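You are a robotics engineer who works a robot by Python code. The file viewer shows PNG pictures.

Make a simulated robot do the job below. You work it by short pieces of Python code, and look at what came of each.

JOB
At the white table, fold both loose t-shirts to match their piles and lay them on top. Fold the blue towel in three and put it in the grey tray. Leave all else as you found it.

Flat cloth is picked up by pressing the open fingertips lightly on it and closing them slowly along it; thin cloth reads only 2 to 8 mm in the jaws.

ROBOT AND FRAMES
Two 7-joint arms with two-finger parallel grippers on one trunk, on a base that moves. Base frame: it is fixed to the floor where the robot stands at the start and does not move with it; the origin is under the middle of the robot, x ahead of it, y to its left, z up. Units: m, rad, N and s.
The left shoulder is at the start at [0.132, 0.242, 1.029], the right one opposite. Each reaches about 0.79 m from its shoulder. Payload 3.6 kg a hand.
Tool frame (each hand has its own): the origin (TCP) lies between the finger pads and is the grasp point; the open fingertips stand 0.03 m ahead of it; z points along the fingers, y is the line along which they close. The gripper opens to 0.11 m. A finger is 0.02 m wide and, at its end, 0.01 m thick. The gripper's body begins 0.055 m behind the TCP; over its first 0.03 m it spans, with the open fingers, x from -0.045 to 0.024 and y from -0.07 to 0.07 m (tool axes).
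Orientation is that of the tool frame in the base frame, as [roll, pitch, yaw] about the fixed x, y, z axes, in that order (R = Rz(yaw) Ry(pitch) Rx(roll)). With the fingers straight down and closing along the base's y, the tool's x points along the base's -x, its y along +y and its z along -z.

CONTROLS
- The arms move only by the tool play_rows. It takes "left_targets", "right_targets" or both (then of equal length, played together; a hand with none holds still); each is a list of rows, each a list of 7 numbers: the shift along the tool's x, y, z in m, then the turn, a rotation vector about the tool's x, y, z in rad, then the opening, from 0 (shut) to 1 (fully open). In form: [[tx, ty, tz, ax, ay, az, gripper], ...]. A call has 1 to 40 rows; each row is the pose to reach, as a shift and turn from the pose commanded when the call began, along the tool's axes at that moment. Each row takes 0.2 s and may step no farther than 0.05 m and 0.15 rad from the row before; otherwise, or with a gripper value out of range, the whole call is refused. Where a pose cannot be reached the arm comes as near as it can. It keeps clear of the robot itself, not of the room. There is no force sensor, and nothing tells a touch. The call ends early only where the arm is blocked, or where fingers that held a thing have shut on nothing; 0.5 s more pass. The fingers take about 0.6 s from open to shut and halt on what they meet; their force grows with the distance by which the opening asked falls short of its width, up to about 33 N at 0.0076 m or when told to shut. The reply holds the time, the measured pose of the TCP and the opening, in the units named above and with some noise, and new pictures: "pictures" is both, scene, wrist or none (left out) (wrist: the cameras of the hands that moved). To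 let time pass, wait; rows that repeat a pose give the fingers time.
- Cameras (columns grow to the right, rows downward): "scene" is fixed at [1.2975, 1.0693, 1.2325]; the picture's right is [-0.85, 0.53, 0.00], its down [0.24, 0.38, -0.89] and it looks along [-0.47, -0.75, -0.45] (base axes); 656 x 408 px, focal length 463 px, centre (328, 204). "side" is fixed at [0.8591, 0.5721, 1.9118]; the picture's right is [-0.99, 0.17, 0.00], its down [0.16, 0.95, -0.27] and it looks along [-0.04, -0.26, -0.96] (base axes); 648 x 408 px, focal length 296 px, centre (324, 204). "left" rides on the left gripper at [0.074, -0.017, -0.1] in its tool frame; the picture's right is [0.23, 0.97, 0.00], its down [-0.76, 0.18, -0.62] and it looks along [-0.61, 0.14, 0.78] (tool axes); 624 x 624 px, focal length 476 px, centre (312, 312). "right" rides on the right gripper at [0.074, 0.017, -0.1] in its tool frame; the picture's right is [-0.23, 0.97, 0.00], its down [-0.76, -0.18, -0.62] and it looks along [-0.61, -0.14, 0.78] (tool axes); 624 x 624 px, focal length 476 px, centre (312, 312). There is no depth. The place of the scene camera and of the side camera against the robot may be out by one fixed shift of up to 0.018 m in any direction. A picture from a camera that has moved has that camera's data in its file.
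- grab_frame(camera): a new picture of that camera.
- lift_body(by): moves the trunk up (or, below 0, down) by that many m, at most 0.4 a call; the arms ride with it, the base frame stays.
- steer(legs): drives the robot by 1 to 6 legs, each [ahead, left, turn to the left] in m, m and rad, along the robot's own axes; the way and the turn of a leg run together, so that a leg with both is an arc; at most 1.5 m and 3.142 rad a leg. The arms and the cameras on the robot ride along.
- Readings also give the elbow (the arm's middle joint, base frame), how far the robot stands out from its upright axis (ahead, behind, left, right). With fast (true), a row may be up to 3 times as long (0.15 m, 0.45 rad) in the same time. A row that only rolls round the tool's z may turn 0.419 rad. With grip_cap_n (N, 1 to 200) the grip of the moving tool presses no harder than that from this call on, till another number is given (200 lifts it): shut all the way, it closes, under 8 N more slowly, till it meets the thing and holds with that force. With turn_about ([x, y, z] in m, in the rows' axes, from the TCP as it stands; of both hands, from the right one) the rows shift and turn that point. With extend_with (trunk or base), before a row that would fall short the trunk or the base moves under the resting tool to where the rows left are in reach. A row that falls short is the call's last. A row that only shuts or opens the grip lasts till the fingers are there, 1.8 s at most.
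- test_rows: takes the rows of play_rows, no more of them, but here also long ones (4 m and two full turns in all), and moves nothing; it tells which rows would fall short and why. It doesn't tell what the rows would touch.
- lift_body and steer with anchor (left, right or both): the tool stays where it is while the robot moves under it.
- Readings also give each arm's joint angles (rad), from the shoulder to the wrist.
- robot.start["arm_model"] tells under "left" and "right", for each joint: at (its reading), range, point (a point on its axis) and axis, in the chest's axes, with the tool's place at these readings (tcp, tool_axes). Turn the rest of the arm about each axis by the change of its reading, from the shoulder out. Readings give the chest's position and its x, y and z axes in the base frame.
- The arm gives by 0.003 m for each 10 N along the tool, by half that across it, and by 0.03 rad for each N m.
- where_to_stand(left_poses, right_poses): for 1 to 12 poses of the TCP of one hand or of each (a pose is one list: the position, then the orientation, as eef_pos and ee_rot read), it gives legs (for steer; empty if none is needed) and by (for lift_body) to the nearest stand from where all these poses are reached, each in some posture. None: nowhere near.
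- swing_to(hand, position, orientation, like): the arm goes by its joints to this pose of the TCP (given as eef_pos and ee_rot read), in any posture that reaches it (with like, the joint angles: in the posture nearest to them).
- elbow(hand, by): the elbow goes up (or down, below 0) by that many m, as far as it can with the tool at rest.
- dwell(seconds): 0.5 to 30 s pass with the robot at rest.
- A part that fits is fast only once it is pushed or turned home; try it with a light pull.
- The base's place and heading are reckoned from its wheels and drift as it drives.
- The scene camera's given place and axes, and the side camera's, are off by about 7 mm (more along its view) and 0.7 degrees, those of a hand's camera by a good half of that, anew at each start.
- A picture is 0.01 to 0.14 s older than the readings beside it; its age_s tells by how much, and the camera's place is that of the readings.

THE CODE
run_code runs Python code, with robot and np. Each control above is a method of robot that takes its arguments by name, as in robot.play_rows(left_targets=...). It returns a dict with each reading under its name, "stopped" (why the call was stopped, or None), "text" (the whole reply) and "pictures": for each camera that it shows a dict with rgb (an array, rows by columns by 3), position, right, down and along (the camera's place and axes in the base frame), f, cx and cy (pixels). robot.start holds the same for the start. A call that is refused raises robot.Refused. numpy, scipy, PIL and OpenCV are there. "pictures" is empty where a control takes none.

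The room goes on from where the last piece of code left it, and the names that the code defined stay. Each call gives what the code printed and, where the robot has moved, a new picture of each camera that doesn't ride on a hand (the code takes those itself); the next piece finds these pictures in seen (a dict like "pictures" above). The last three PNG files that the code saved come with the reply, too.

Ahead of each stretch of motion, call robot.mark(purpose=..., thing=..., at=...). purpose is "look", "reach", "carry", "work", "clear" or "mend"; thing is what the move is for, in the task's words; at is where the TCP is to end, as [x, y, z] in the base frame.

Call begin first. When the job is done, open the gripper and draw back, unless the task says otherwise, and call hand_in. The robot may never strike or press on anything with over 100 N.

Request:
begin()

```text
The code runs in /workdir/runs/start0.
t: 0.0
left_eef_pos: [0.3415, 0.0777, 1.018]
left_ee_rot: [-3.14, 0.005, -3.14]
left_finger_gap: 0.11
left_joint angles: [2.663, 0.504, -1.632, 2.224, 2.824, -1.719, 2.173]
left_elbow: [0.3392, 0.3672, 1.2291]
right_eef_pos: [0.4224, -0.2403, 1.028]
right_ee_rot: [-3.138, 0.0, -3.138]
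right_finger_gap: 0.11
right_joint angles: [2.377, 0.988, -1.461, 2.115, -1.943, 2.363, -2.812]
right_elbow: [0.304, -0.4857, 1.124]
trunk travel left (down, up): [-0.149, 0.614]
robot x, y, heading: [-0.0022, 0.0028, 0.003]
stands out: [0.47, 0.27, 0.43, 0.55]
chest position: [0.1135, -0.0001, 1.0354]
chest axes: [[0.9492, 0.0, -0.3147], [0.0, 1.0, 0.0001], [0.3147, -0.0001, 0.9492]]
at 0 s; pictures: scene, side
```

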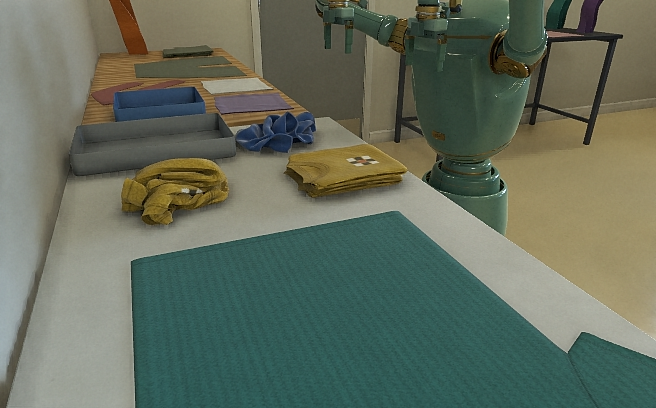

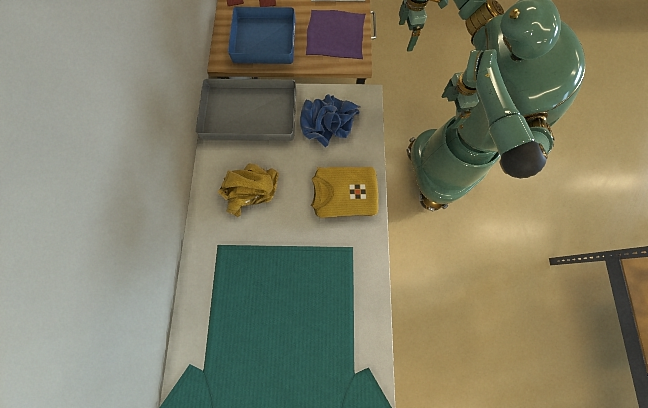

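```python
import os, json
from PIL import Image
print(os.getcwd(), os.listdir('.'))
print(robot.start.keys())
for k,v in robot.start.items():
    if k not in ('pictures','text'): print(k, v)
P={}
for c in ['scene','side','left','right']:
    r=robot.grab_frame(camera=c)
    p=r['pictures'][c]; P[c]=p
    print(c,{k:v for k,v in p.items() if k!='rgb'})
def save(p,name,s=1,box=None):
    im=Image.fromarray(p['rgb'] if isinstance(p,dict) else p)
    if box: im=im.crop(box)
    if s!=1: im=im.resize((int(im.width*s),int(im.height*s)),Image.LANCZOS)
    im.save(name)
save(P['side'],'side.png',2.5)
save(P['left'],'left.png',1.5)
save(P['right'],'right.png',1.5)
```

```text
/workdir/runs/start0 ['now.json', '.link', '.new', '.mark', '.shown', 'printed.txt', 'pics']
dict_keys(['stopped', 'text', 't', 'left_eef_pos', 'left_ee_rot', 'left_finger_gap', 'left_joint angles', 'left_elbow', 'right_eef_pos', 'right_ee_rot', 'right_finger_gap', 'right_joint angles', 'right_elbow', 'trunk travel left (down, up)', 'robot x, y, heading', 'stands out', 'chest position', 'chest axes', 'pictures', 'arm_model'])
stopped None
t 0.0
left_eef_pos [0.3415, 0.0777, 1.018]
left_ee_rot [-3.14, 0.005, -3.14]
left_finger_gap 0.11
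left_joint angles [2.663, 0.504, -1.632, 2.224, 2.824, -1.719, 2.173]
left_elbow [0.3392, 0.3672, 1.2291]
right_eef_pos [0.4224, -0.2403, 1.028]
right_ee_rot [-3.138, 0.0, -3.138]
right_finger_gap 0.11
right_joint angles [2.377, 0.988, -1.461, 2.115, -1.943, 2.363, -2.812]
right_elbow [0.304, -0.4857, 1.124]
trunk travel left (down, up) [-0.149, 0.614]
robot x, y, heading [-0.0022, 0.0028, 0.003]
stands out [0.47, 0.27, 0.43, 0.55]
chest position [0.1135, -0.0001, 1.0354]
chest axes [[0.9492, 0.0, -0.3147], [0.0, 1.0, 0.0001], [0.3147, -0.0001, 0.9492]]
arm_model {'left': {'at': [2.6625, 0.50405, -1.63171, 2.22285, 2.82394, -1.71932, 2.17276], 'range': [[-1.15192, 2.96706], [-0.40143, 2.56563], [-2.56563, 2.56563], [0.03491, 2.51327], [-2.86234, 2.86234], [-2.86234, 2.86234], [-3.00197, 3.00197]], 'point': [[0.0193, 0.1738, 0.0001], [0.0193, 0.2418, 0.0001], [0.057, 0.287, 0.0729], [0.1531, 0.367, 0.2543], [0.165, 0.2717, 0.2652], [0.16, 0.0782, 0.2351], [0.1777, 0.0781, 0.183]], 'axis': [[0.0, -1.0, 0.0001], [-0.8877, 0.0001, 0.4603], [-0.4031, -0.483, -0.7773], [0.8726, 0.0532, -0.4856], [0.0254, 0.9878, 0.1538], [-0.837, 0.4899, 0.2437], [-0.3208, 0.0017, 0.9471]], 'slides': [False, False, False, False, False, False, False], 'tcp': [0.221, 0.0779, 0.0551], 'tool_axes': [[-0.9471, -0.0018, -0.3208], [-0.0011, 1.0, -0.0022], [0.3208, -0.0017, -0.9471]]}, 'right': {'at': [2.37627, 0.98838, -1.46067, 2.11586, -1.94325, 2.36335, -2.81103], 'range': [[-1.15192, 2.96706], [-0.40143, 2.56563], [-2.56563, 2.56563], [0.03491, 2.51327], [-2.86234, 2.86234], [-2.86234, 2.86234], [-3.00197, 3.00197]], 'point': [[0.0193, -0.1736, 0.0001], [0.0193, -0.2416, 0.0001], [0.0549, -0.3198, 0.0373], [0.1525, -0.4862, 0.1437], [0.1904, -0.4158, 0.198], [0.2347, -0.2394, 0.2707], [0.252, -0.2396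, 0.2185]], 'axis': [[0.0, -1.0, 0.0001], [0.7216, -0.0001, -0.6923], [0.3808, -0.8351, 0.397], [-0.7808, -0.0603, 0.6219], [0.2262, 0.9005, 0.3714], [-0.1105, 0.8168, -0.5663], [0.3152, -0.003, -0.949]], 'slides': [False, False, False, False, False, False, False], 'tcp': [0.2945, -0.24, 0.0904], 'tool_axes': [[-0.949, -0.0028, -0.3152], [-0.0017, 1.0, -0.0037], [0.3152, -0.003, -0.949]]}}
scene {'position': array([1.2975, 1.0693, 1.2325]), 'right': array([-0.8467,  0.5321,  0.    ]), 'down': array([ 0.2418,  0.3847, -0.8908]), 'along': array([-0.474 , -0.7542, -0.4544]), 'f': 462.8, 'cx': 328.0, 'cy': 204.0, 'age_s': 0.089}
side {'position': array([0.8591, 0.5721, 1.9118]), 'right': array([-0.986 ,  0.1665,  0.    ]), 'down': array([ 0.1605,  0.9507, -0.2653]), 'along': array([-0.0442, -0.2616, -0.9642]), 'f': 296.4, 'cx': 324.0, 'cy': 204.0, 'age_s': 0.095}
left {'position': array([0.2678, 0.0604, 1.1174]), 'right': array([-0.2278,  0.9737, -0.0018]), 'down': array([0.7578, 0.1785, 0.6277]), 'along': array([ 0.6114,  0.1416, -0.7785]), 'f': 476.2, 'cx': 312.0, 'cy': 312.0, 'age_s': 0.096}
right {'position': array([ 0.3489, -0.223 ,  1.1286]), 'right': array([ 0.2259,  0.9742, -0.0018]), 'down': array([ 0.7619, -0.1755,  0.6235]), 'along': array([ 0.6071, -0.1422, -0.7819]), 'f': 476.2, 'cx': 312.0, 'cy': 312.0, 'age_s': 0.067}
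at 0 s; pictures: side.png, left.png, right.png
```

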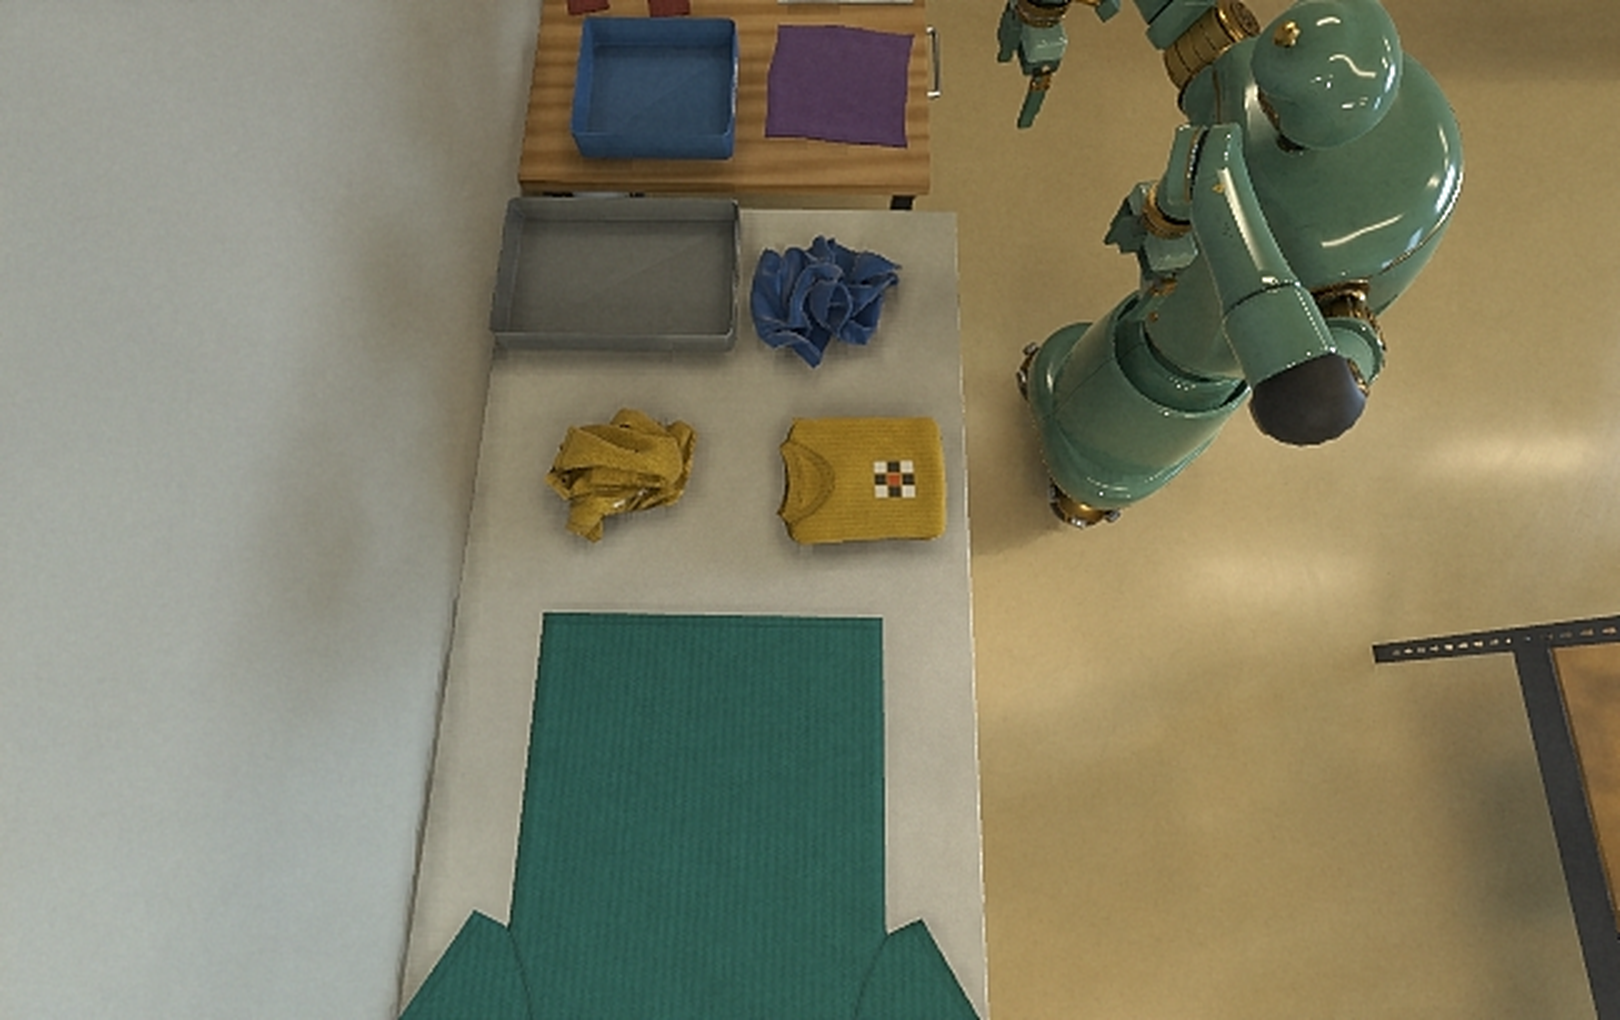

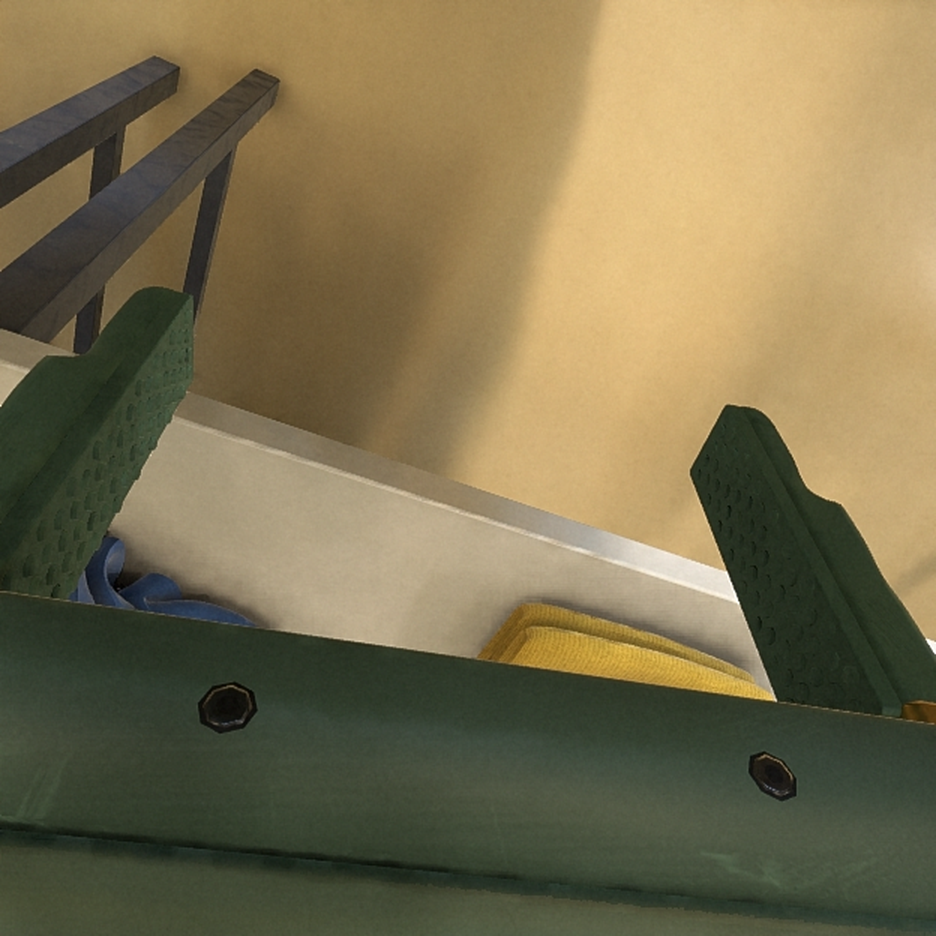

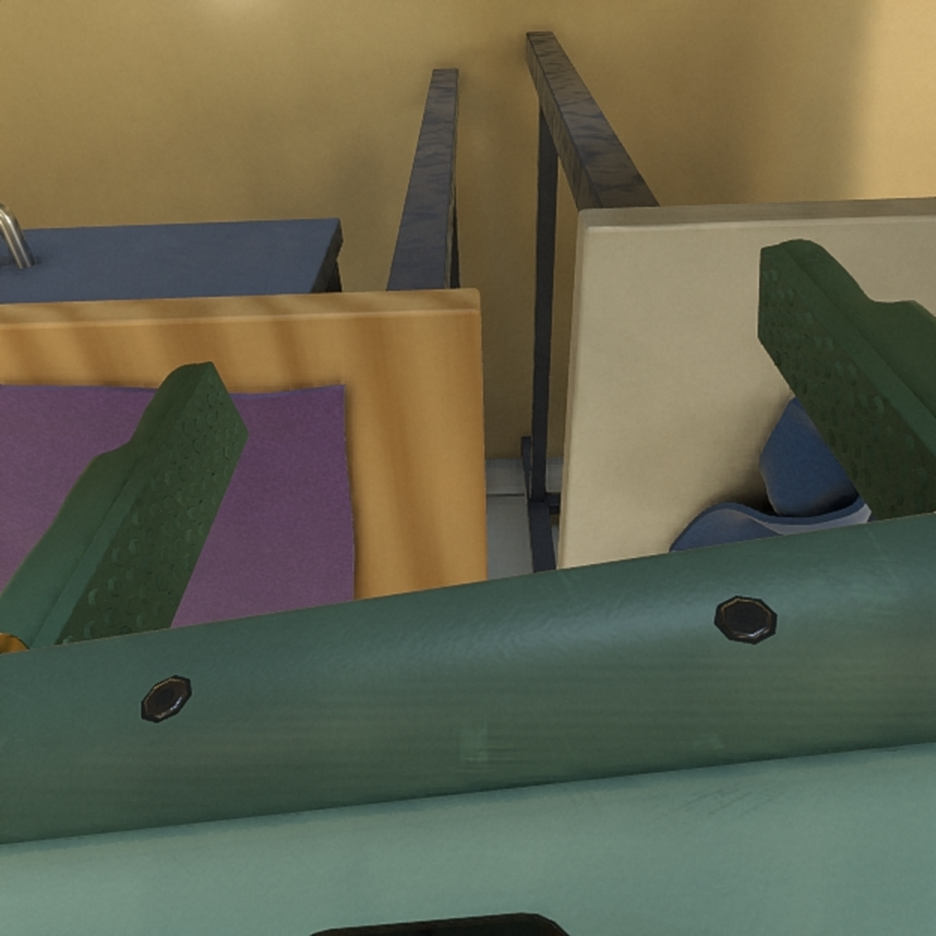

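```python
import cv2
from scipy.spatial.transform import Rotation as Rot
def ray(p,u,v):
    d=np.array(p['along'])+(u-p['cx'])/p['f']*np.array(p['right'])+(v-p['cy'])/p['f']*np.array(p['down'])
    return np.array(p['position']),d/np.linalg.norm(d)
def onz(p,u,v,z):
    o,d=ray(p,u,v); return o+d*(z-o[2])/d[2]
def proj(p,X):
    X=np.asarray(X,float)-np.array(p['position'])
    a=X@np.array(p['along'])
    return np.stack([p['cx']+p['f']*(X@np.array(p['right']))/a, p['cy']+p['f']*(X@np.array(p['down']))/a],-1)
def tri(*obs):
    A=np.zeros((3,3));b=np.zeros(3);rs=[]
    for p,u,v in obs:
        o,d=ray(p,u,v);M=np.eye(3)-np.outer(d,d);A+=M;b+=M@o;rs.append((o,M))
    X=np.linalg.solve(A,b)
    return X,[round(float(np.linalg.norm(M@(X-o))),4) for o,M in rs]
np.set_printoptions(precision=4,suppress=True,linewidth=160)
save(P['scene'],'scene.png',2.5)
save(P['side'],'side_a.png',6,(180,60,420,260))
save(P['scene'],'scene_a.png',4.5,(60,90,440,280))
```

```text
at 0 s; pictures: scene.png, side_a.png, scene_a.png
```

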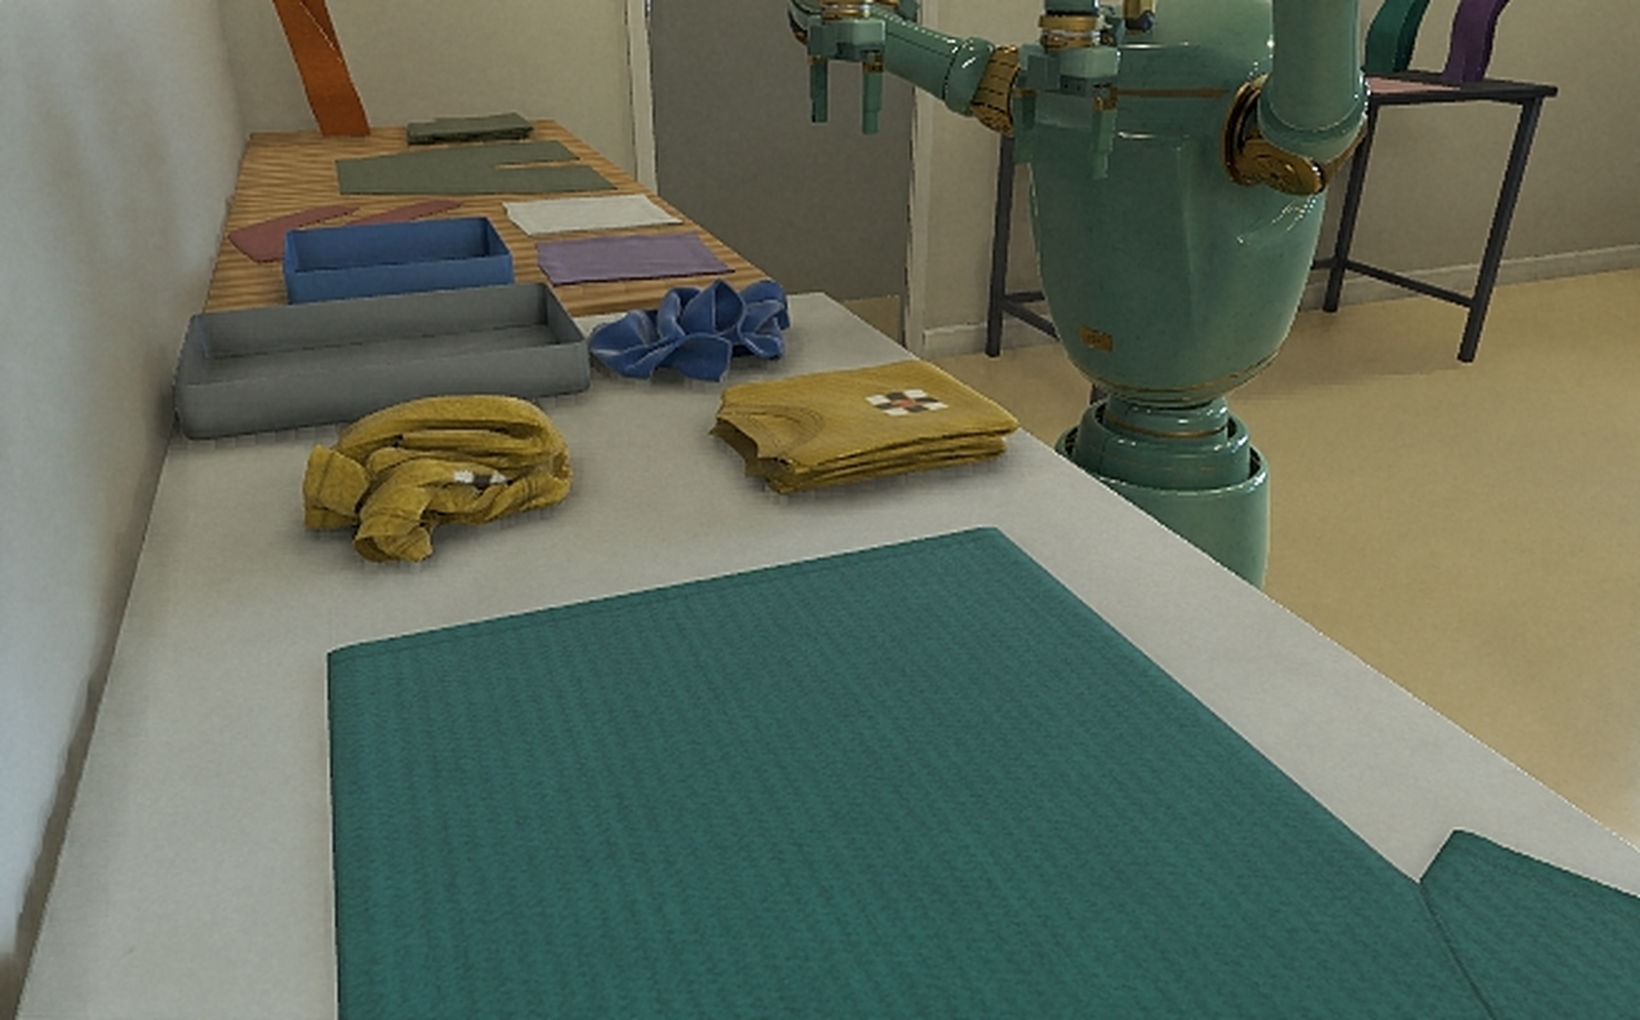

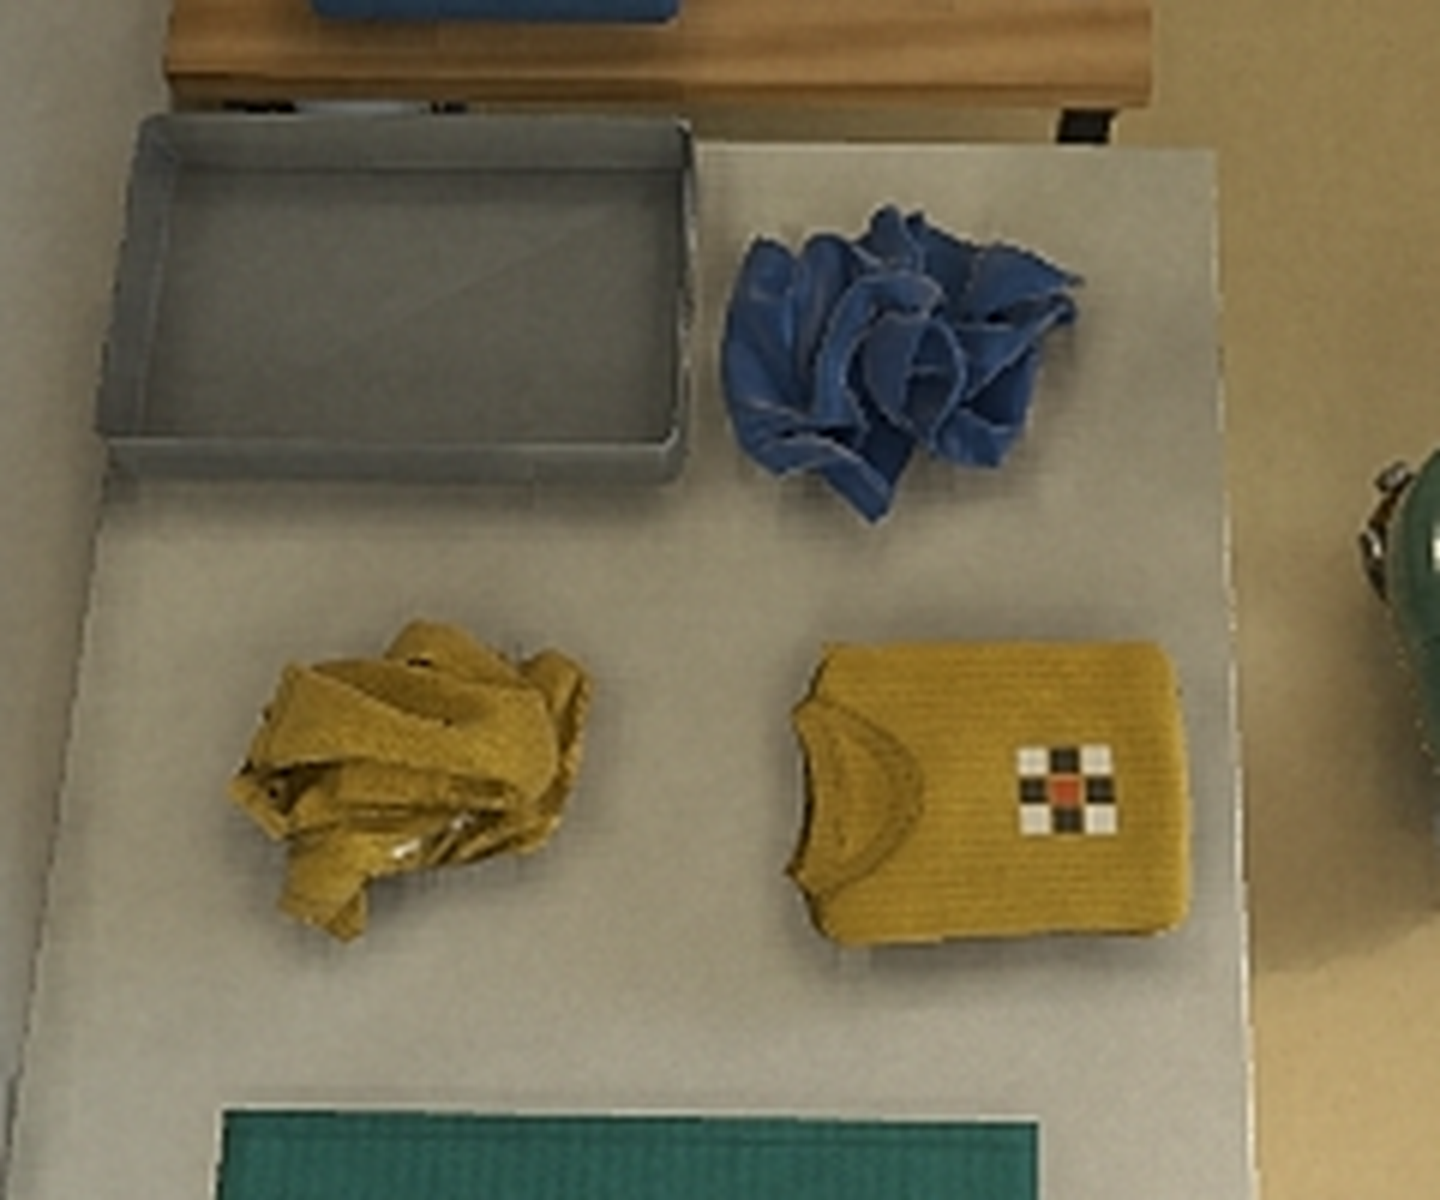

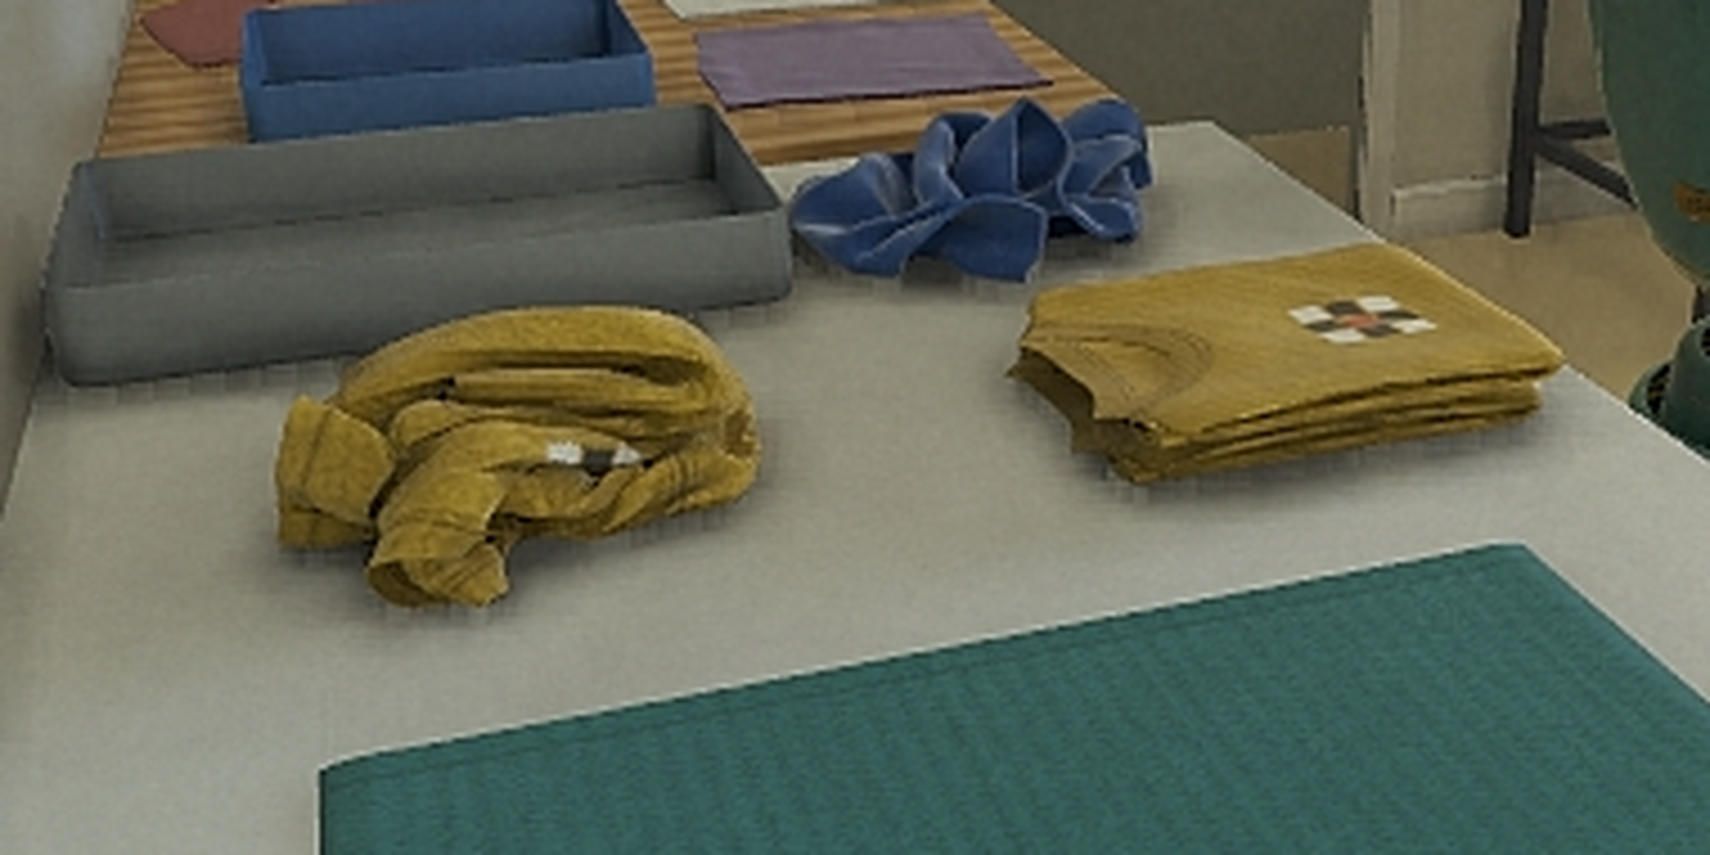

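```python
sd=lambda x,y:(P['side'],180+x/6-0.5*0,60+y/6)
sc=lambda x,y:(P['scene'],60+x/4.5,90+y/4.5)
print('table corner',tri(sd(1215,150),sc(1213,122)), tri(sd(1215,150),sc(1213,122),(P['right'],588/1.5,229/1.5)))
print('hem far',tri(sd(224,1110),sc(320,772)))
print('hem near',tri(sd(1038,1124),sc(1521,544)))
print('logo',tri(sd(1066,790),sc(1361,320)))
print('tray rim far',tri(sd(100,436),sc(50,288)),tri(sd(680,440),sc(788,208)),tri(sd(690,122),sc(710,104)),tri(sd(145,118),sc(75,165)))
print('armpit',tri((P['side'],886/2.5,936/2.5),(P['scene'],1420/2.5,882/2.5)))
print('sleeve',tri((P['side'],920/2.5,920/2.5),(P['scene'],1457/2.5,829/2.5)))
```

```text
table corner (array([ 0.4614, -0.2407,  0.7747]), [0.0055, 0.0055]) (array([ 0.4784, -0.2066,  0.7975]), [0.0157, 0.0141, 0.0104])
hem far (array([1.2312, 0.3603, 0.8014]), [0.0029, 0.0029])
hem near (array([0.7336, 0.4495, 0.7957]), [0.0065, 0.0065])
logo (array([0.6772, 0.2463, 0.8227]), [0.0053, 0.0053])
tray rim far (array([ 1.2633, -0.0914,  0.8503]), [0.0024, 0.0024]) (array([ 0.8861, -0.0303,  0.8425]), [0.0043, 0.0043]) (array([ 0.8434, -0.279 ,  0.8373]), [0.0032, 0.0032]) (array([ 1.2241, -0.3442,  0.8405]), [0.0042, 0.0042])
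armpit (array([0.8094, 0.8674, 0.8034]), [0.0052, 0.0052])
sleeve (array([0.7604, 0.8558, 0.8054]), [0.0048, 0.0048])
at 0 s; pictures: none, as the robot has not moved
```

```python
ZT=0.795
for nm,(x,y) in dict(near0=(957,212),near1=(988,1018),far0=(495,350),far1=(402,1000)).items():
    print(nm,onz(P['side'],x/2.5,y/2.5,ZT))
a=onz(P['side'],957/2.5,212/2.5,ZT);b=onz(P['side'],988/2.5,1018/2.5,ZT)
print(np.arctan2(-(b-a)[0],(b-a)[1]))
for nm,(x,y) in dict(near0=(822,292),near1=(1640,848),far0=(172,435),far1=(18,1018)).items():
    print(nm,onz(P['scene'],x/2.5,y/2.5,ZT))
a=onz(P['scene'],822/2.5,292/2.5,ZT);b=onz(P['scene'],1640/2.5,848/2.5,ZT)
print(np.arctan2(-(b-a)[0],(b-a)[1]))
# right-hand cam table corner & edges
print(onz(P['right'],588/1.5,229/1.5,ZT),onz(P['right'],935/1.5,218/1.5,ZT),onz(P['right'],563/1.5,560/1.5,ZT))
print(onz(P['left'],180/1.5,418/1.5,ZT),onz(P['left'],735/1.5,603/1.5,ZT))
```

```text
near0 [ 0.4627 -0.2235  0.795 ]
near1 [0.6924 0.9913 0.795 ]
far0 [ 1.2781 -0.09    0.795 ]
far1 [1.4518 0.842  0.795 ]
-0.18690092428067934
near0 [ 0.502  -0.1914  0.795 ]
near1 [0.6832 0.9072 0.795 ]
far0 [ 1.2804 -0.1188  0.795 ]
far1 [1.4109 0.5756 0.795 ]
-0.16341871316131454
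[ 0.4803 -0.196   0.795 ] [ 0.5115 -0.0377  0.795 ] [ 0.6984 -0.2397  0.795 ]
[ 0.5229 -0.043   0.795 ] [0.5946 0.3236 0.795 ]
at 0 s; pictures: none, as the robot has not moved
```

```python
import time
print([m for m in dir(robot) if not m.startswith('_')])
TH=-0.18
O=np.array([0.482,-0.198,0.0])
def Rz(a): return np.array([[np.cos(a),-np.sin(a),0],[np.sin(a),np.cos(a),0],[0,0,1]])
def T2B(p): return O+Rz(TH)@np.array(p,float)
def B2T(p): return Rz(-TH)@(np.array(p,float)-O)
def ortho(p,x0,x1,y0,y1,z=None,res=0.001,grid=0.1):
    # picture: up = +X (away from robot), right = -Y
    z=ZT if z is None else z
    xs=np.arange(x1,x0,-res);ys=np.arange(y1,y0,-res)
    X,Y=np.meshgrid(xs,ys,indexing='ij')
    W=np.stack([X,Y,np.full_like(X,z)],-1)@Rz(TH).T+O
    uv=proj(p,W).astype(np.float32)-0.5
    dep=(W-np.array(p['position']))@np.array(p['along'])
    uv[dep<=0.01]=-100
    im=cv2.remap(np.ascontiguousarray(p['rgb']),uv[...,0],uv[...,1],cv2.INTER_CUBIC)
    if grid:
        ov=im.copy()
        for gx in np.arange(np.ceil(x0/grid-1e-6)*grid,x1,grid):
            r=int(round((x1-gx)/res));cv2.line(ov,(0,r),(im.shape[1],r),(255,255,255),1)
        for gy in np.arange(np.ceil(y0/grid-1e-6)*grid,y1,grid):
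            c=int(round((y1-gy)/res));cv2.line(ov,(c,0),(c,im.shape[0]),(255,255,255),1)
        im=cv2.addWeighted(ov,0.3,im,0.7,0)
        for gx in np.arange(np.ceil(x0/grid-1e-6)*grid,x1,grid):
            r=int(round((x1-gx)/res));cv2.putText(im,'%.2f'%gx,(2,r-2),0,0.45,(255,0,0),1,cv2.LINE_AA)
        for gy in np.arange(np.ceil(y0/grid-1e-6)*grid,y1,grid):
            c=int(round((y1-gy)/res));cv2.putText(im,'%.2f'%gy,(c+2,12),0,0.45,(255,0,0),1,cv2.LINE_AA)
    return im
save(ortho(P['side'],-0.1,0.9,-0.1,1.3),'o.png')
print('robot in table frame',B2T([0,0,0]))
def toolR(yaw=0,tilt=0,roll=0):
    # table frame: fingers down, camera side toward -X; tilt>0 leans fingers toward the hand's front
    R0=np.diag([-1.,1,-1])
    return Rz(yaw)@Rot.from_euler('y',-tilt).as_matrix()@Rot.from_euler('x',roll).as_matrix()@R0
def poseB(p,R): return list(T2B(p))+list(Rot.from_matrix(Rz(TH)@R).as_euler('xyz'))
for X in (0.3,0.45,0.55,0.65,0.75):
  for tilt in (0,0.5):
    r=robot.where_to_stand(left_poses=[poseB([X,1.3,0.825],toolR(0,tilt))],right_poses=[poseB([X,0.72,0.825],toolR(0,tilt))])
    print(X,tilt,r['text'])
```

```text
['Refused', 'start']
robot in table frame [-0.5097  0.1085  0.    ]
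0.3 0 legs: [[0.525, 0.525, 0.0]]
by: 0.1
0.3 0.5 legs: [[0.375, 0.6, 0.0]]
by: 0.0
0.45 0 legs: [[0.6, 0.9, 0.0]]
by: 0.1
0.45 0.5 legs: [[0.525, 0.675, 0.0]]
by: 0.1
0.55 0 legs: None
by: None
0.55 0.5 legs: [[0.6, 0.9, 0.0]]
by: 0.1
0.65 0 legs: None
by: None
0.65 0.5 legs: None
by: None
0.75 0 legs: None
by: None
0.75 0.5 legs: None
by: None
at 0 s; pictures: scene, side, o.png
```

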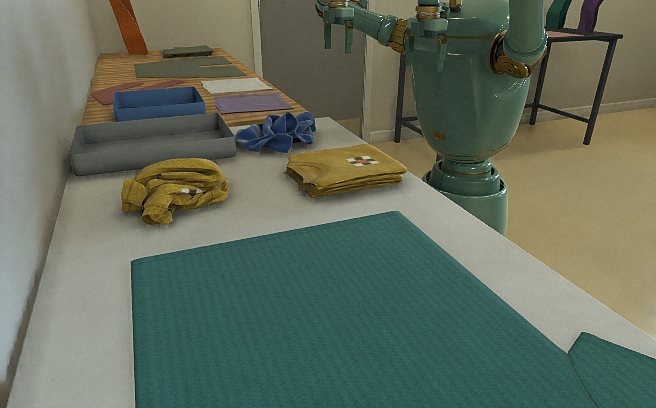

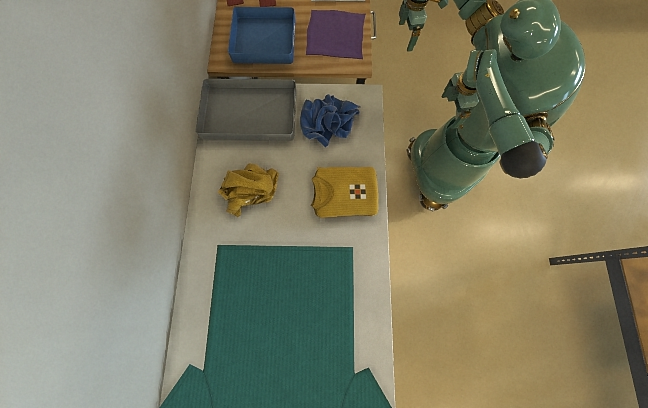

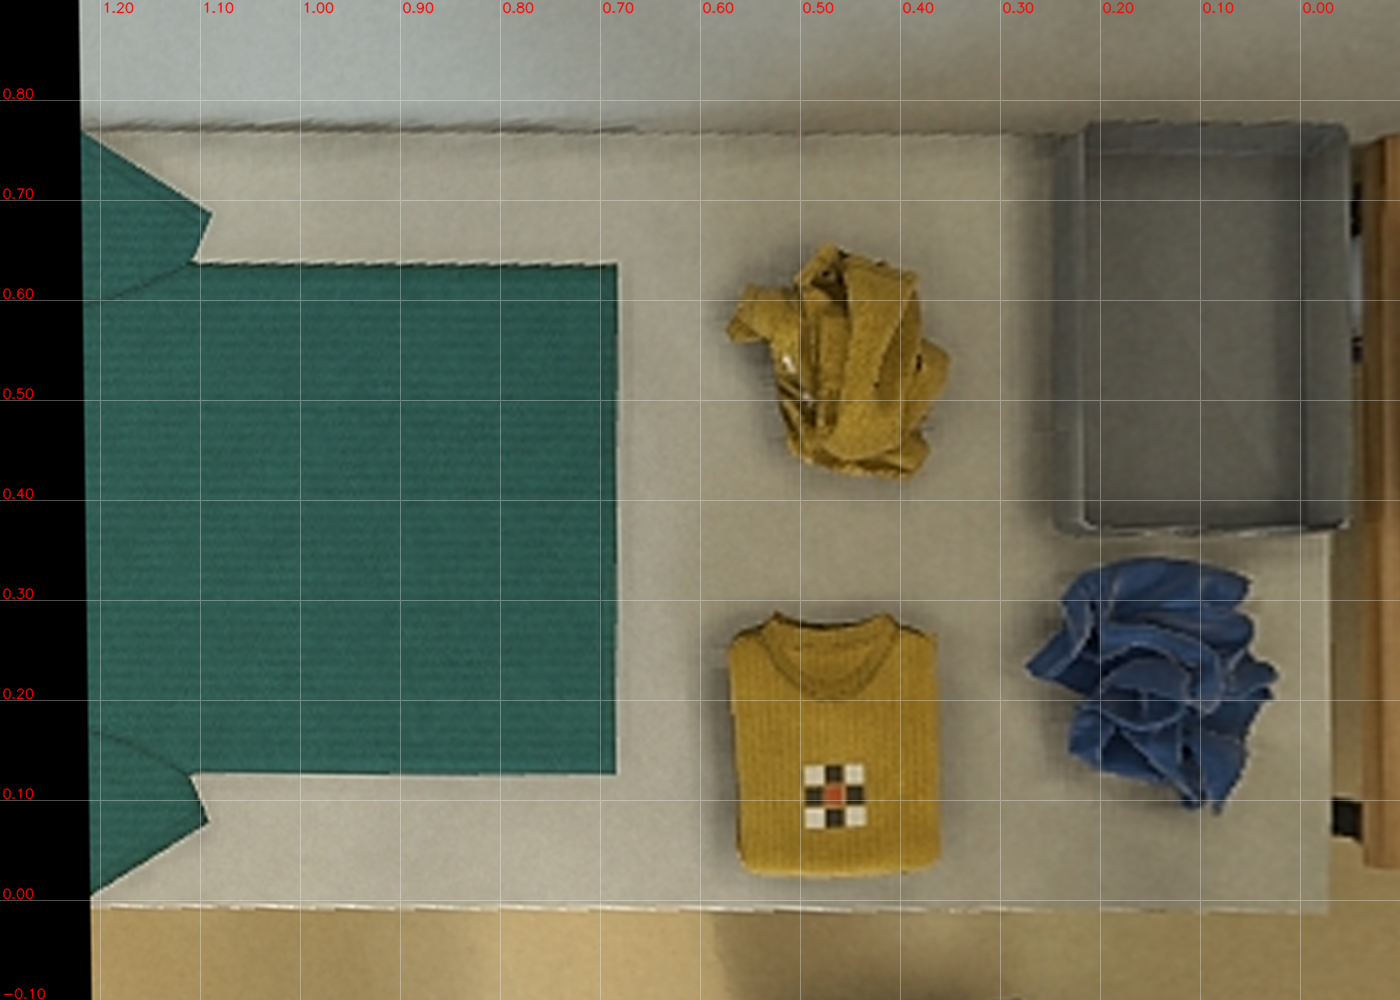

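```python
from scipy.spatial.transform import Slerp
from scipy.optimize import least_squares
AM=robot.start['arm_model']
def rotm(ax,a):
    ax=np.asarray(ax,float);ax=ax/np.linalg.norm(ax)
    K=np.array([[0,-ax[2],ax[1]],[ax[2],0,-ax[0]],[-ax[1],ax[0],0]])
    return np.eye(3)+np.sin(a)*K+(1-np.cos(a))*K@K
def fk(h,q,full=False):
    m=AM[h];R=np.eye(3);t=np.zeros(3);pts=[];axs=[]
    for i in range(7):
        p=np.array(m['point'][i]);pts.append(R@p+t);axs.append(R@np.array(m['axis'][i]))
        Ri=rotm(m['axis'][i],q[i]-m['at'][i])
        t=R@(p-Ri@p)+t;R=R@Ri
    P_=R@np.array(m['tcp'])+t;RR=R@np.array(m['tool_axes']).T
    return (P_,RR,np.array(pts),np.array(axs)) if full else (P_,RR)
S=robot.start
C=np.array(S['chest axes']).T;c0=np.array(S['chest position'])
for h in('left','right'):
    p,R=fk(h,S[h+'_joint angles']);print(C@p+c0,Rot.from_matrix(C@R).as_euler('xyz'))
print('foot',B2T(onz(P['side'],549,261,0.03)),B2T(onz(P['side'],647,252,0.03)))
print('bench',B2T(onz(P['side'],621,259,0.75)),B2T(onz(P['side'],647,375,0.75)),B2T(onz(P['side'],606,262,0.03)),B2T(onz(P['side'],634,405,0.03)))
# robot outline
for nm,(u,v,z) in dict(wheel1=(409,148,0.07),wheel2=(432,205,0.07),basefront=(414,160,0.2)).items(): print(nm,onz(P['side'],u,v,z))
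pp=P['scene']
for nm,(u,v) in dict(chestL=(1030,190),chestL2=(1050,310),chestL3=(1075,365),waistL=(1100,405),colL=(1060,445),colR=(1268,470),waistR=(1228,410)).items():
    o,d=ray(pp,u/2.5,v/2.5);t=-(o[:2]@d[:2])/(d[:2]@d[:2]);print(nm,o+t*d)
r=robot.test_rows(left_targets=[[0,0,-0.3,0,0,0,1]]);print(r)
```

```text
[0.3403 0.0779 1.018 ] [-3.1407  0.0065 -3.1401]
[ 0.4217 -0.24    1.0287] [-3.139   0.001  -3.1381]
foot [-1.1719  0.6592  0.03  ] [-1.8002  0.5953  0.03  ]
bench [-0.9142  0.7115  0.75  ] [-0.9038  1.1133  0.75  ] [-1.5269  0.6608  0.03  ] [-1.4951  1.4423  0.03  ]
wheel1 [ 0.1392 -0.2207  0.07  ]
wheel2 [0.0901 0.1948 0.07  ]
basefront [ 0.179  -0.0798  0.2   ]
chestL [ 0.1782 -0.162   0.8973]
chestL2 [ 0.1432 -0.137   0.7256]
chestL3 [ 0.1087 -0.1096  0.6427]
waistL [ 0.0765 -0.0812  0.5817]
colL [ 0.1163 -0.1159  0.5123]
colR [-0.0797  0.1149  0.5125]
waistR [-0.0426  0.0563  0.5951]
{'stopped': None, 'text': 'left hand would fall short: row 1 (row 1: joint 5 at its end (1 is at the shoulder); short by 0.287 m and 0.017 rad; the last pose is in reach with the trunk moved by 0.05 m; with extend_with the robot looks for a place from which the rows are in reach)', 'left hand would fall short': 'row 1 (row 1: joint 5 at its end (1 is at the shoulder); short by 0.287 m and 0.017 rad; the last pose is in reach with the trunk moved by 0.05 m; with extend_with the robot looks for a place from which the rows are in reach)', 'pictures': {}}
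at 0 s; pictures: scene, side
```

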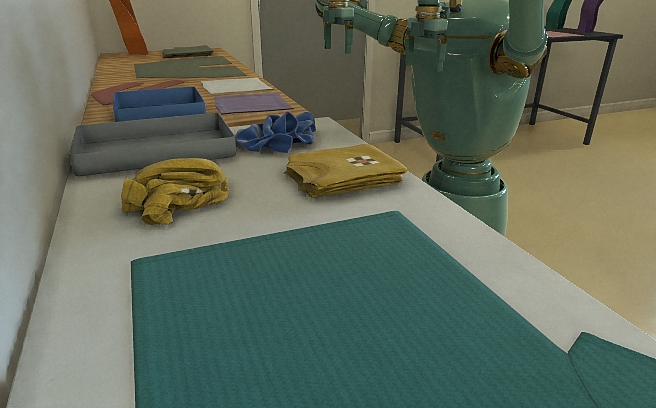

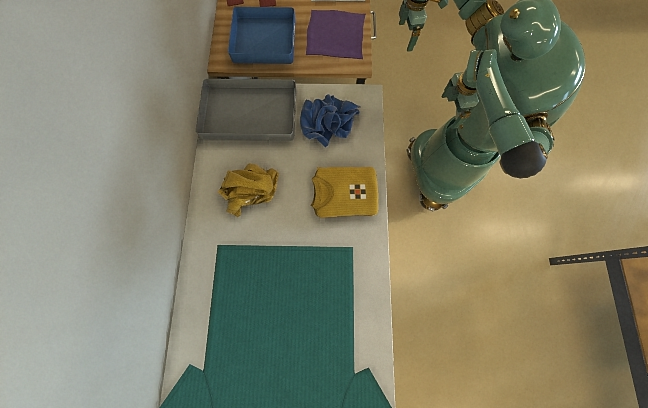

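```python
def unit(v): v=np.asarray(v,float);return v/np.linalg.norm(v)
def sub1(k,a,b):
    a=a-k*(k@a);b=b-k*(k@b);return np.arctan2(k@np.cross(a,b),a@b)
def sub2(k1,k2,a,b):
    # rot(k1,t1) rot(k2,t2) a = b
    c=k1@k2;al=(c*(k2@a)-k1@b)/(c*c-1);be=(c*(k1@b)-k2@a)/(c*c-1)
    n=np.cross(k1,k2);g=(a@a-al*al-be*be-2*al*be*c)/(n@n)
    if g<0: return []
    out=[]
    for s in(1,-1):
        z=al*k1+be*k2+s*np.sqrt(g)*n
        out.append((sub1(k1,z,b),sub1(k2,a,z)))
    return out
def dec3(k1,k2,k3,R):
    out=[]
    for t1,t2 in sub2(k1,k2,k3,R@k3):
        M=(rotm(k1,t1)@rotm(k2,t2)).T@R
        v=unit(np.cross(k3,k2));out.append((t1,t2,sub1(k3,v,M@v)))
    return out
def wrap(a): return (a+np.pi)%(2*np.pi)-np.pi
def ik_all(h,p,R,n=24):
    # p,R in chest axes; gives list of (q, margin, elbow)
    m=AM[h];K=[unit(a) for a in m['axis']];Pt=np.array(m['point']);at=np.array(m['at']);rg=np.array(m['range'])
    Sh=Pt[1];W0=Pt[5];R0=Rot.from_matrix(np.array(m['tool_axes']).T).as_matrix()
    Rd=R@R0.T;W=p+Rd@(W0-np.array(m['tcp']));d=np.linalg.norm(W-Sh)
    u=W0-Pt[3];v=Sh-Pt[3];k=K[3];up=u-k*(k@u);vp=v-k*(k@v);dp2=d*d-(k@(u-v))**2
    cs=(up@up+vp@vp-dp2)/(2*np.linalg.norm(up)*np.linalg.norm(vp))
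    if abs(cs)>1: return []
    t0=sub1(k,up,vp);res=[]
    for t4 in(t0+np.arccos(cs),t0-np.arccos(cs)):
        q4=wrap(at[3]+t4)
        if not rg[3,0]<=q4<=rg[3,1]: continue
        R4=rotm(k,t4);w1=Pt[3]+R4@u-Sh;a=unit(w1);b=unit(W-Sh)
        cr=np.cross(a,b);Ra=rotm(cr,np.arctan2(np.linalg.norm(cr),a@b)) if np.linalg.norm(cr)>1e-8 else np.eye(3)
        for psi in np.linspace(-np.pi,np.pi,n,endpoint=False):
            Rs=rotm(b,psi)@Ra
            for s in dec3(K[0],K[1],K[2],Rs):
                qs=wrap(at[:3]+s)
                if np.any(qs<rg[:3,0]) or np.any(qs>rg[:3,1]): continue
                for w in dec3(K[4],K[5],K[6],(Rs@R4).T@Rd):
                    q=np.r_[qs,q4,wrap(at[4:]+w)]
                    mg=np.minimum(q-rg[:,0],rg[:,1]-q).min()
                    if mg>=0: res.append((q,mg,Sh+Rs@(Pt[3]-Sh)))
    return res
def toChest(pr,Rr): # from robot-own frame
    return C.T@(np.array(pr)-c0),C.T@Rr
for h,sy in(('left',1),('right',-1)):
  for pr in([0.40,0.25*sy,0.825],[0.60,0.25*sy,0.825],[0.55,0.0,0.825],[0.5,0.2*sy,1.2]):
    for br in(-1,1):
        s=''
        for yaw in np.arange(-180,180,20):
            so=[x for x in ik_all(h,*toChest(pr,toolR(np.radians(yaw),0.25*0)),n=24) if np.sign(x[0][5])==br and (C@x[2]+c0)[2]>0.92 and sy*(C@x[2])[1]>0.12]
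            s+=' %4s'%('%.1f'%max(x[1] for x in so) if so else '-')
        print(h[0],np.array(pr),br,s)
print(' '*32,' '.join('%4d'%y for y in np.arange(-180,180,20)))
```

```text
l [0.4   0.25  0.825] -1   0.1  0.1  0.1  0.1  0.1  0.1  0.1  0.1  0.1  0.1  0.1  0.1  0.1  0.1  0.1  0.1  0.1  0.1
l [0.4   0.25  0.825] 1   0.1  0.1  0.1  0.1  0.1  0.1  0.1  0.1  0.1  0.1  0.1  0.1  0.1  0.1  0.1  0.1  0.1  0.1
l [0.6   0.25  0.825] -1   0.7  0.7  0.7  0.7  0.7  0.7  0.7  0.7  0.7  0.7  0.7  0.7  0.6  0.4  0.2  0.4  0.6  0.7
l [0.6   0.25  0.825] 1   0.8  0.8  0.8  0.8  0.8  0.8  0.6  0.4  0.2  0.2  0.5  0.8  0.8  0.8  0.8  0.8  0.8  0.8
l [0.55  0.    0.825] -1   0.6  0.6  0.6  0.6  0.6  0.6  0.6  0.6  0.6  0.6  0.6  0.5  0.4  0.2  0.5  0.6  0.6  0.6
l [0.55  0.    0.825] 1   0.6  0.6  0.6  0.6  0.6  0.5  0.3  0.0  0.3  0.6  0.6  0.6  0.6  0.6  0.6  0.6  0.6  0.6
l [0.5 0.2 1.2] -1     -    -    -    -    -    -    -    -    -    -    -    -    -    -    -    -    -    -
l [0.5 0.2 1.2] 1   0.1  0.1  0.1  0.1  0.1  0.1  0.1  0.1  0.1  0.1    -  0.1  0.1  0.1  0.1  0.1  0.1  0.1
r [ 0.4   -0.25   0.825] -1   0.1  0.1  0.1  0.1  0.1  0.1  0.1  0.1  0.1  0.1  0.1  0.1  0.1  0.1  0.1  0.1  0.1  0.1
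r [ 0.4   -0.25   0.825] 1   0.1  0.1  0.1  0.1  0.1  0.1  0.1  0.1  0.1  0.1  0.1  0.1  0.1  0.1  0.1  0.1  0.1  0.1
r [ 0.6   -0.25   0.825] -1   0.7  0.7  0.6  0.4  0.2  0.4  0.6  0.7  0.7  0.7  0.7  0.7  0.7  0.7  0.7  0.7  0.7  0.7
r [ 0.6   -0.25   0.825] 1   0.8  0.8  0.8  0.8  0.8  0.8  0.8  0.8  0.5  0.2  0.1  0.4  0.7  0.8  0.8  0.8  0.8  0.8
r [0.55  0.    0.825] -1   0.6  0.6  0.6  0.6  0.5  0.3  0.3  0.5  0.6  0.6  0.6  0.6  0.6  0.6  0.6  0.6  0.6  0.6
r [0.55  0.    0.825] 1   0.6  0.6  0.6  0.6  0.6  0.6  0.6  0.6  0.6  0.6  0.3  0.0  0.3  0.6  0.6  0.6  0.6  0.6
r [ 0.5 -0.2  1.2] -1     -    -    -    -    -    -    -    -    -    -    -    -    -    -    -    -    -    -
r [ 0.5 -0.2  1.2] 1   0.2  0.2  0.2  0.2  0.2  0.2  0.2  0.2    -  0.2  0.2  0.2  0.2  0.2  0.2  0.2  0.2  0.2
                                 -180 -160 -140 -120 -100  -80  -60  -40  -20    0   20   40   60   80  100  120  140  160
at 0 s; pictures: none, as the robot has not moved
```

```python
ST=dict(robot.start)
CMD={}
GR={'left':1.0,'right':1.0}
def meas(h): return np.array(ST[h+'_eef_pos']),Rot.from_euler('xyz',ST[h+'_ee_rot']).as_matrix()
def upd(r,sync=()):
    for k,v in r.items():
        if k not in('pictures',): ST[k]=v
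    for h in sync: CMD[h]=meas(h)
    if r.get('stopped'): print('STOPPED:',r['stopped'])
    return r
upd({},('left','right'))
def status():
    for h in('left','right'):
        p,R=meas(h);Rt=Rz(-TH)@R
        print(h,'T',B2T(p),'err',np.round((p-CMD[h][0])*1000,1),'z',Rt[:,2].round(2),'y',Rt[:,1].round(2),'gap',ST[h+'_finger_gap'],'q',np.round(ST[h+'_joint angles'],2))
    b=ST['robot x, y, heading'];print('base T',B2T([b[0],b[1],0])[:2],round(b[2]-TH,3),'chest',B2T(ST['chest position']),'pitch',round(np.arcsin(-ST['chest axes'][0][2]),3),'t',ST['t'])
def leg_to(X,Y,yaw=0):
    b=ST['robot x, y, heading'];d=Rz(-b[2])@(T2B([X,Y,0])-np.array([b[0],b[1],0]));th=wrap(TH+yaw-b[2])
    if abs(th)>1e-4:
        V=np.array([[np.sin(th),-(1-np.cos(th))],[1-np.cos(th),np.sin(th)]])/th;d=np.linalg.solve(V,d[:2])
    return [float(d[0]),float(d[1]),float(th)]
def drive(X,Y,yaw=0,**k):
    r=robot.steer(legs=[leg_to(X,Y,yaw)],**k);upd(r,('left','right'));return r
def mark(purpose,thing,at): robot.mark(purpose=purpose,thing=thing,at=[round(float(x),3) for x in T2B(at)])
P0=dict(P)
mark('reach','green t-shirt',[0.0,1.13,1.17])
r=drive(-0.36,1.05);print(r['text'])
r=upd(robot.lift_body(by=0.15),('left','right'));print(r['text']);status()
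def grab(*cs):
    for c in cs:
        r=robot.grab_frame(camera=c);P[c]=r['pictures'][c]
    return [P[c] for c in cs]
grab('left','right');P1=dict(P)
save(np.hstack([P['left']['rgb'],P['right']['rgb']]),'hands.png')
```

```text
t: 5.2
left_eef_pos: [0.6588, 0.9216, 1.0177]
left_ee_rot: [-3.14, 0.005, 2.984]
left_finger_gap: 0.11
left_joint angles: [2.662, 0.503, -1.632, 2.224, 2.824, -1.719, 2.173]
left_elbow: [0.7031, 1.207, 1.2279]
right_eef_pos: [0.6884, 0.595, 1.0278]
right_ee_rot: [-3.138, -0.002, 2.984]
right_finger_gap: 0.11
right_joint angles: [2.375, 0.988, -1.461, 2.115, -1.943, 2.363, -2.81]
right_elbow: [0.5321, 0.371, 1.1241]
trunk travel left (down, up): [-0.149, 0.614]
robot x, y, heading: [0.314, 0.8976, -0.158]
stands out: [0.47, 0.28, 0.43, 0.55]
chest position: [0.4218, 0.881, 1.0354]
chest axes: [[0.9371, -0.1507, -0.3148], [0.1587, 0.9873, -0.0001], [0.3109, -0.0499, 0.9491]]
t: 7.5
left_eef_pos: [0.6587, 0.9211, 1.1666]
left_ee_rot: [-3.14, 0.008, 2.984]
left_finger_gap: 0.11
left_joint angles: [2.548, 0.471, -1.84, 2.07, 2.775, -1.649, 1.923]
left_elbow: [0.638, 1.2089, 1.393]
right_eef_pos: [0.6888, 0.5951, 1.1768]
right_ee_rot: [-3.138, -0.004, 2.984]
right_finger_gap: 0.11
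right_joint angles: [2.286, 0.894, -1.676, 1.909, -1.909, 2.22, -2.892]
right_elbow: [0.4908, 0.3972, 1.298]
trunk travel left (down, up): [-0.299, 0.464]
robot x, y, heading: [0.3139, 0.8974, -0.158]
stands out: [0.48, 0.28, 0.42, 0.54]
chest position: [0.3626, 0.8899, 1.1862]
chest axes: [[0.9763, -0.157, -0.1489], [0.1588, 0.9873, 0.0001], [0.147, -0.0238, 0.9889]]
left T [-0.0265  1.1327  1.1666] err [0. 0. 0.] z [ 0.01 -0.   -1.  ] y [-0.02  1.   -0.  ] gap 0.11 q [ 2.55  0.47 -1.84  2.07  2.78 -1.65  1.92]
right T [0.0615 0.8173 1.1768] err [0. 0. 0.] z [-0. -0. -1.] y [-0.02  1.   -0.  ] gap 0.11 q [ 2.29  0.89 -1.68  1.91 -1.91  2.22 -2.89]
base T [-0.3615  1.0476] 0.022 chest [-0.3122  1.0489  1.1862] pitch 0.149 t 7.5
at 8 s; pictures: scene, side, hands.png
```

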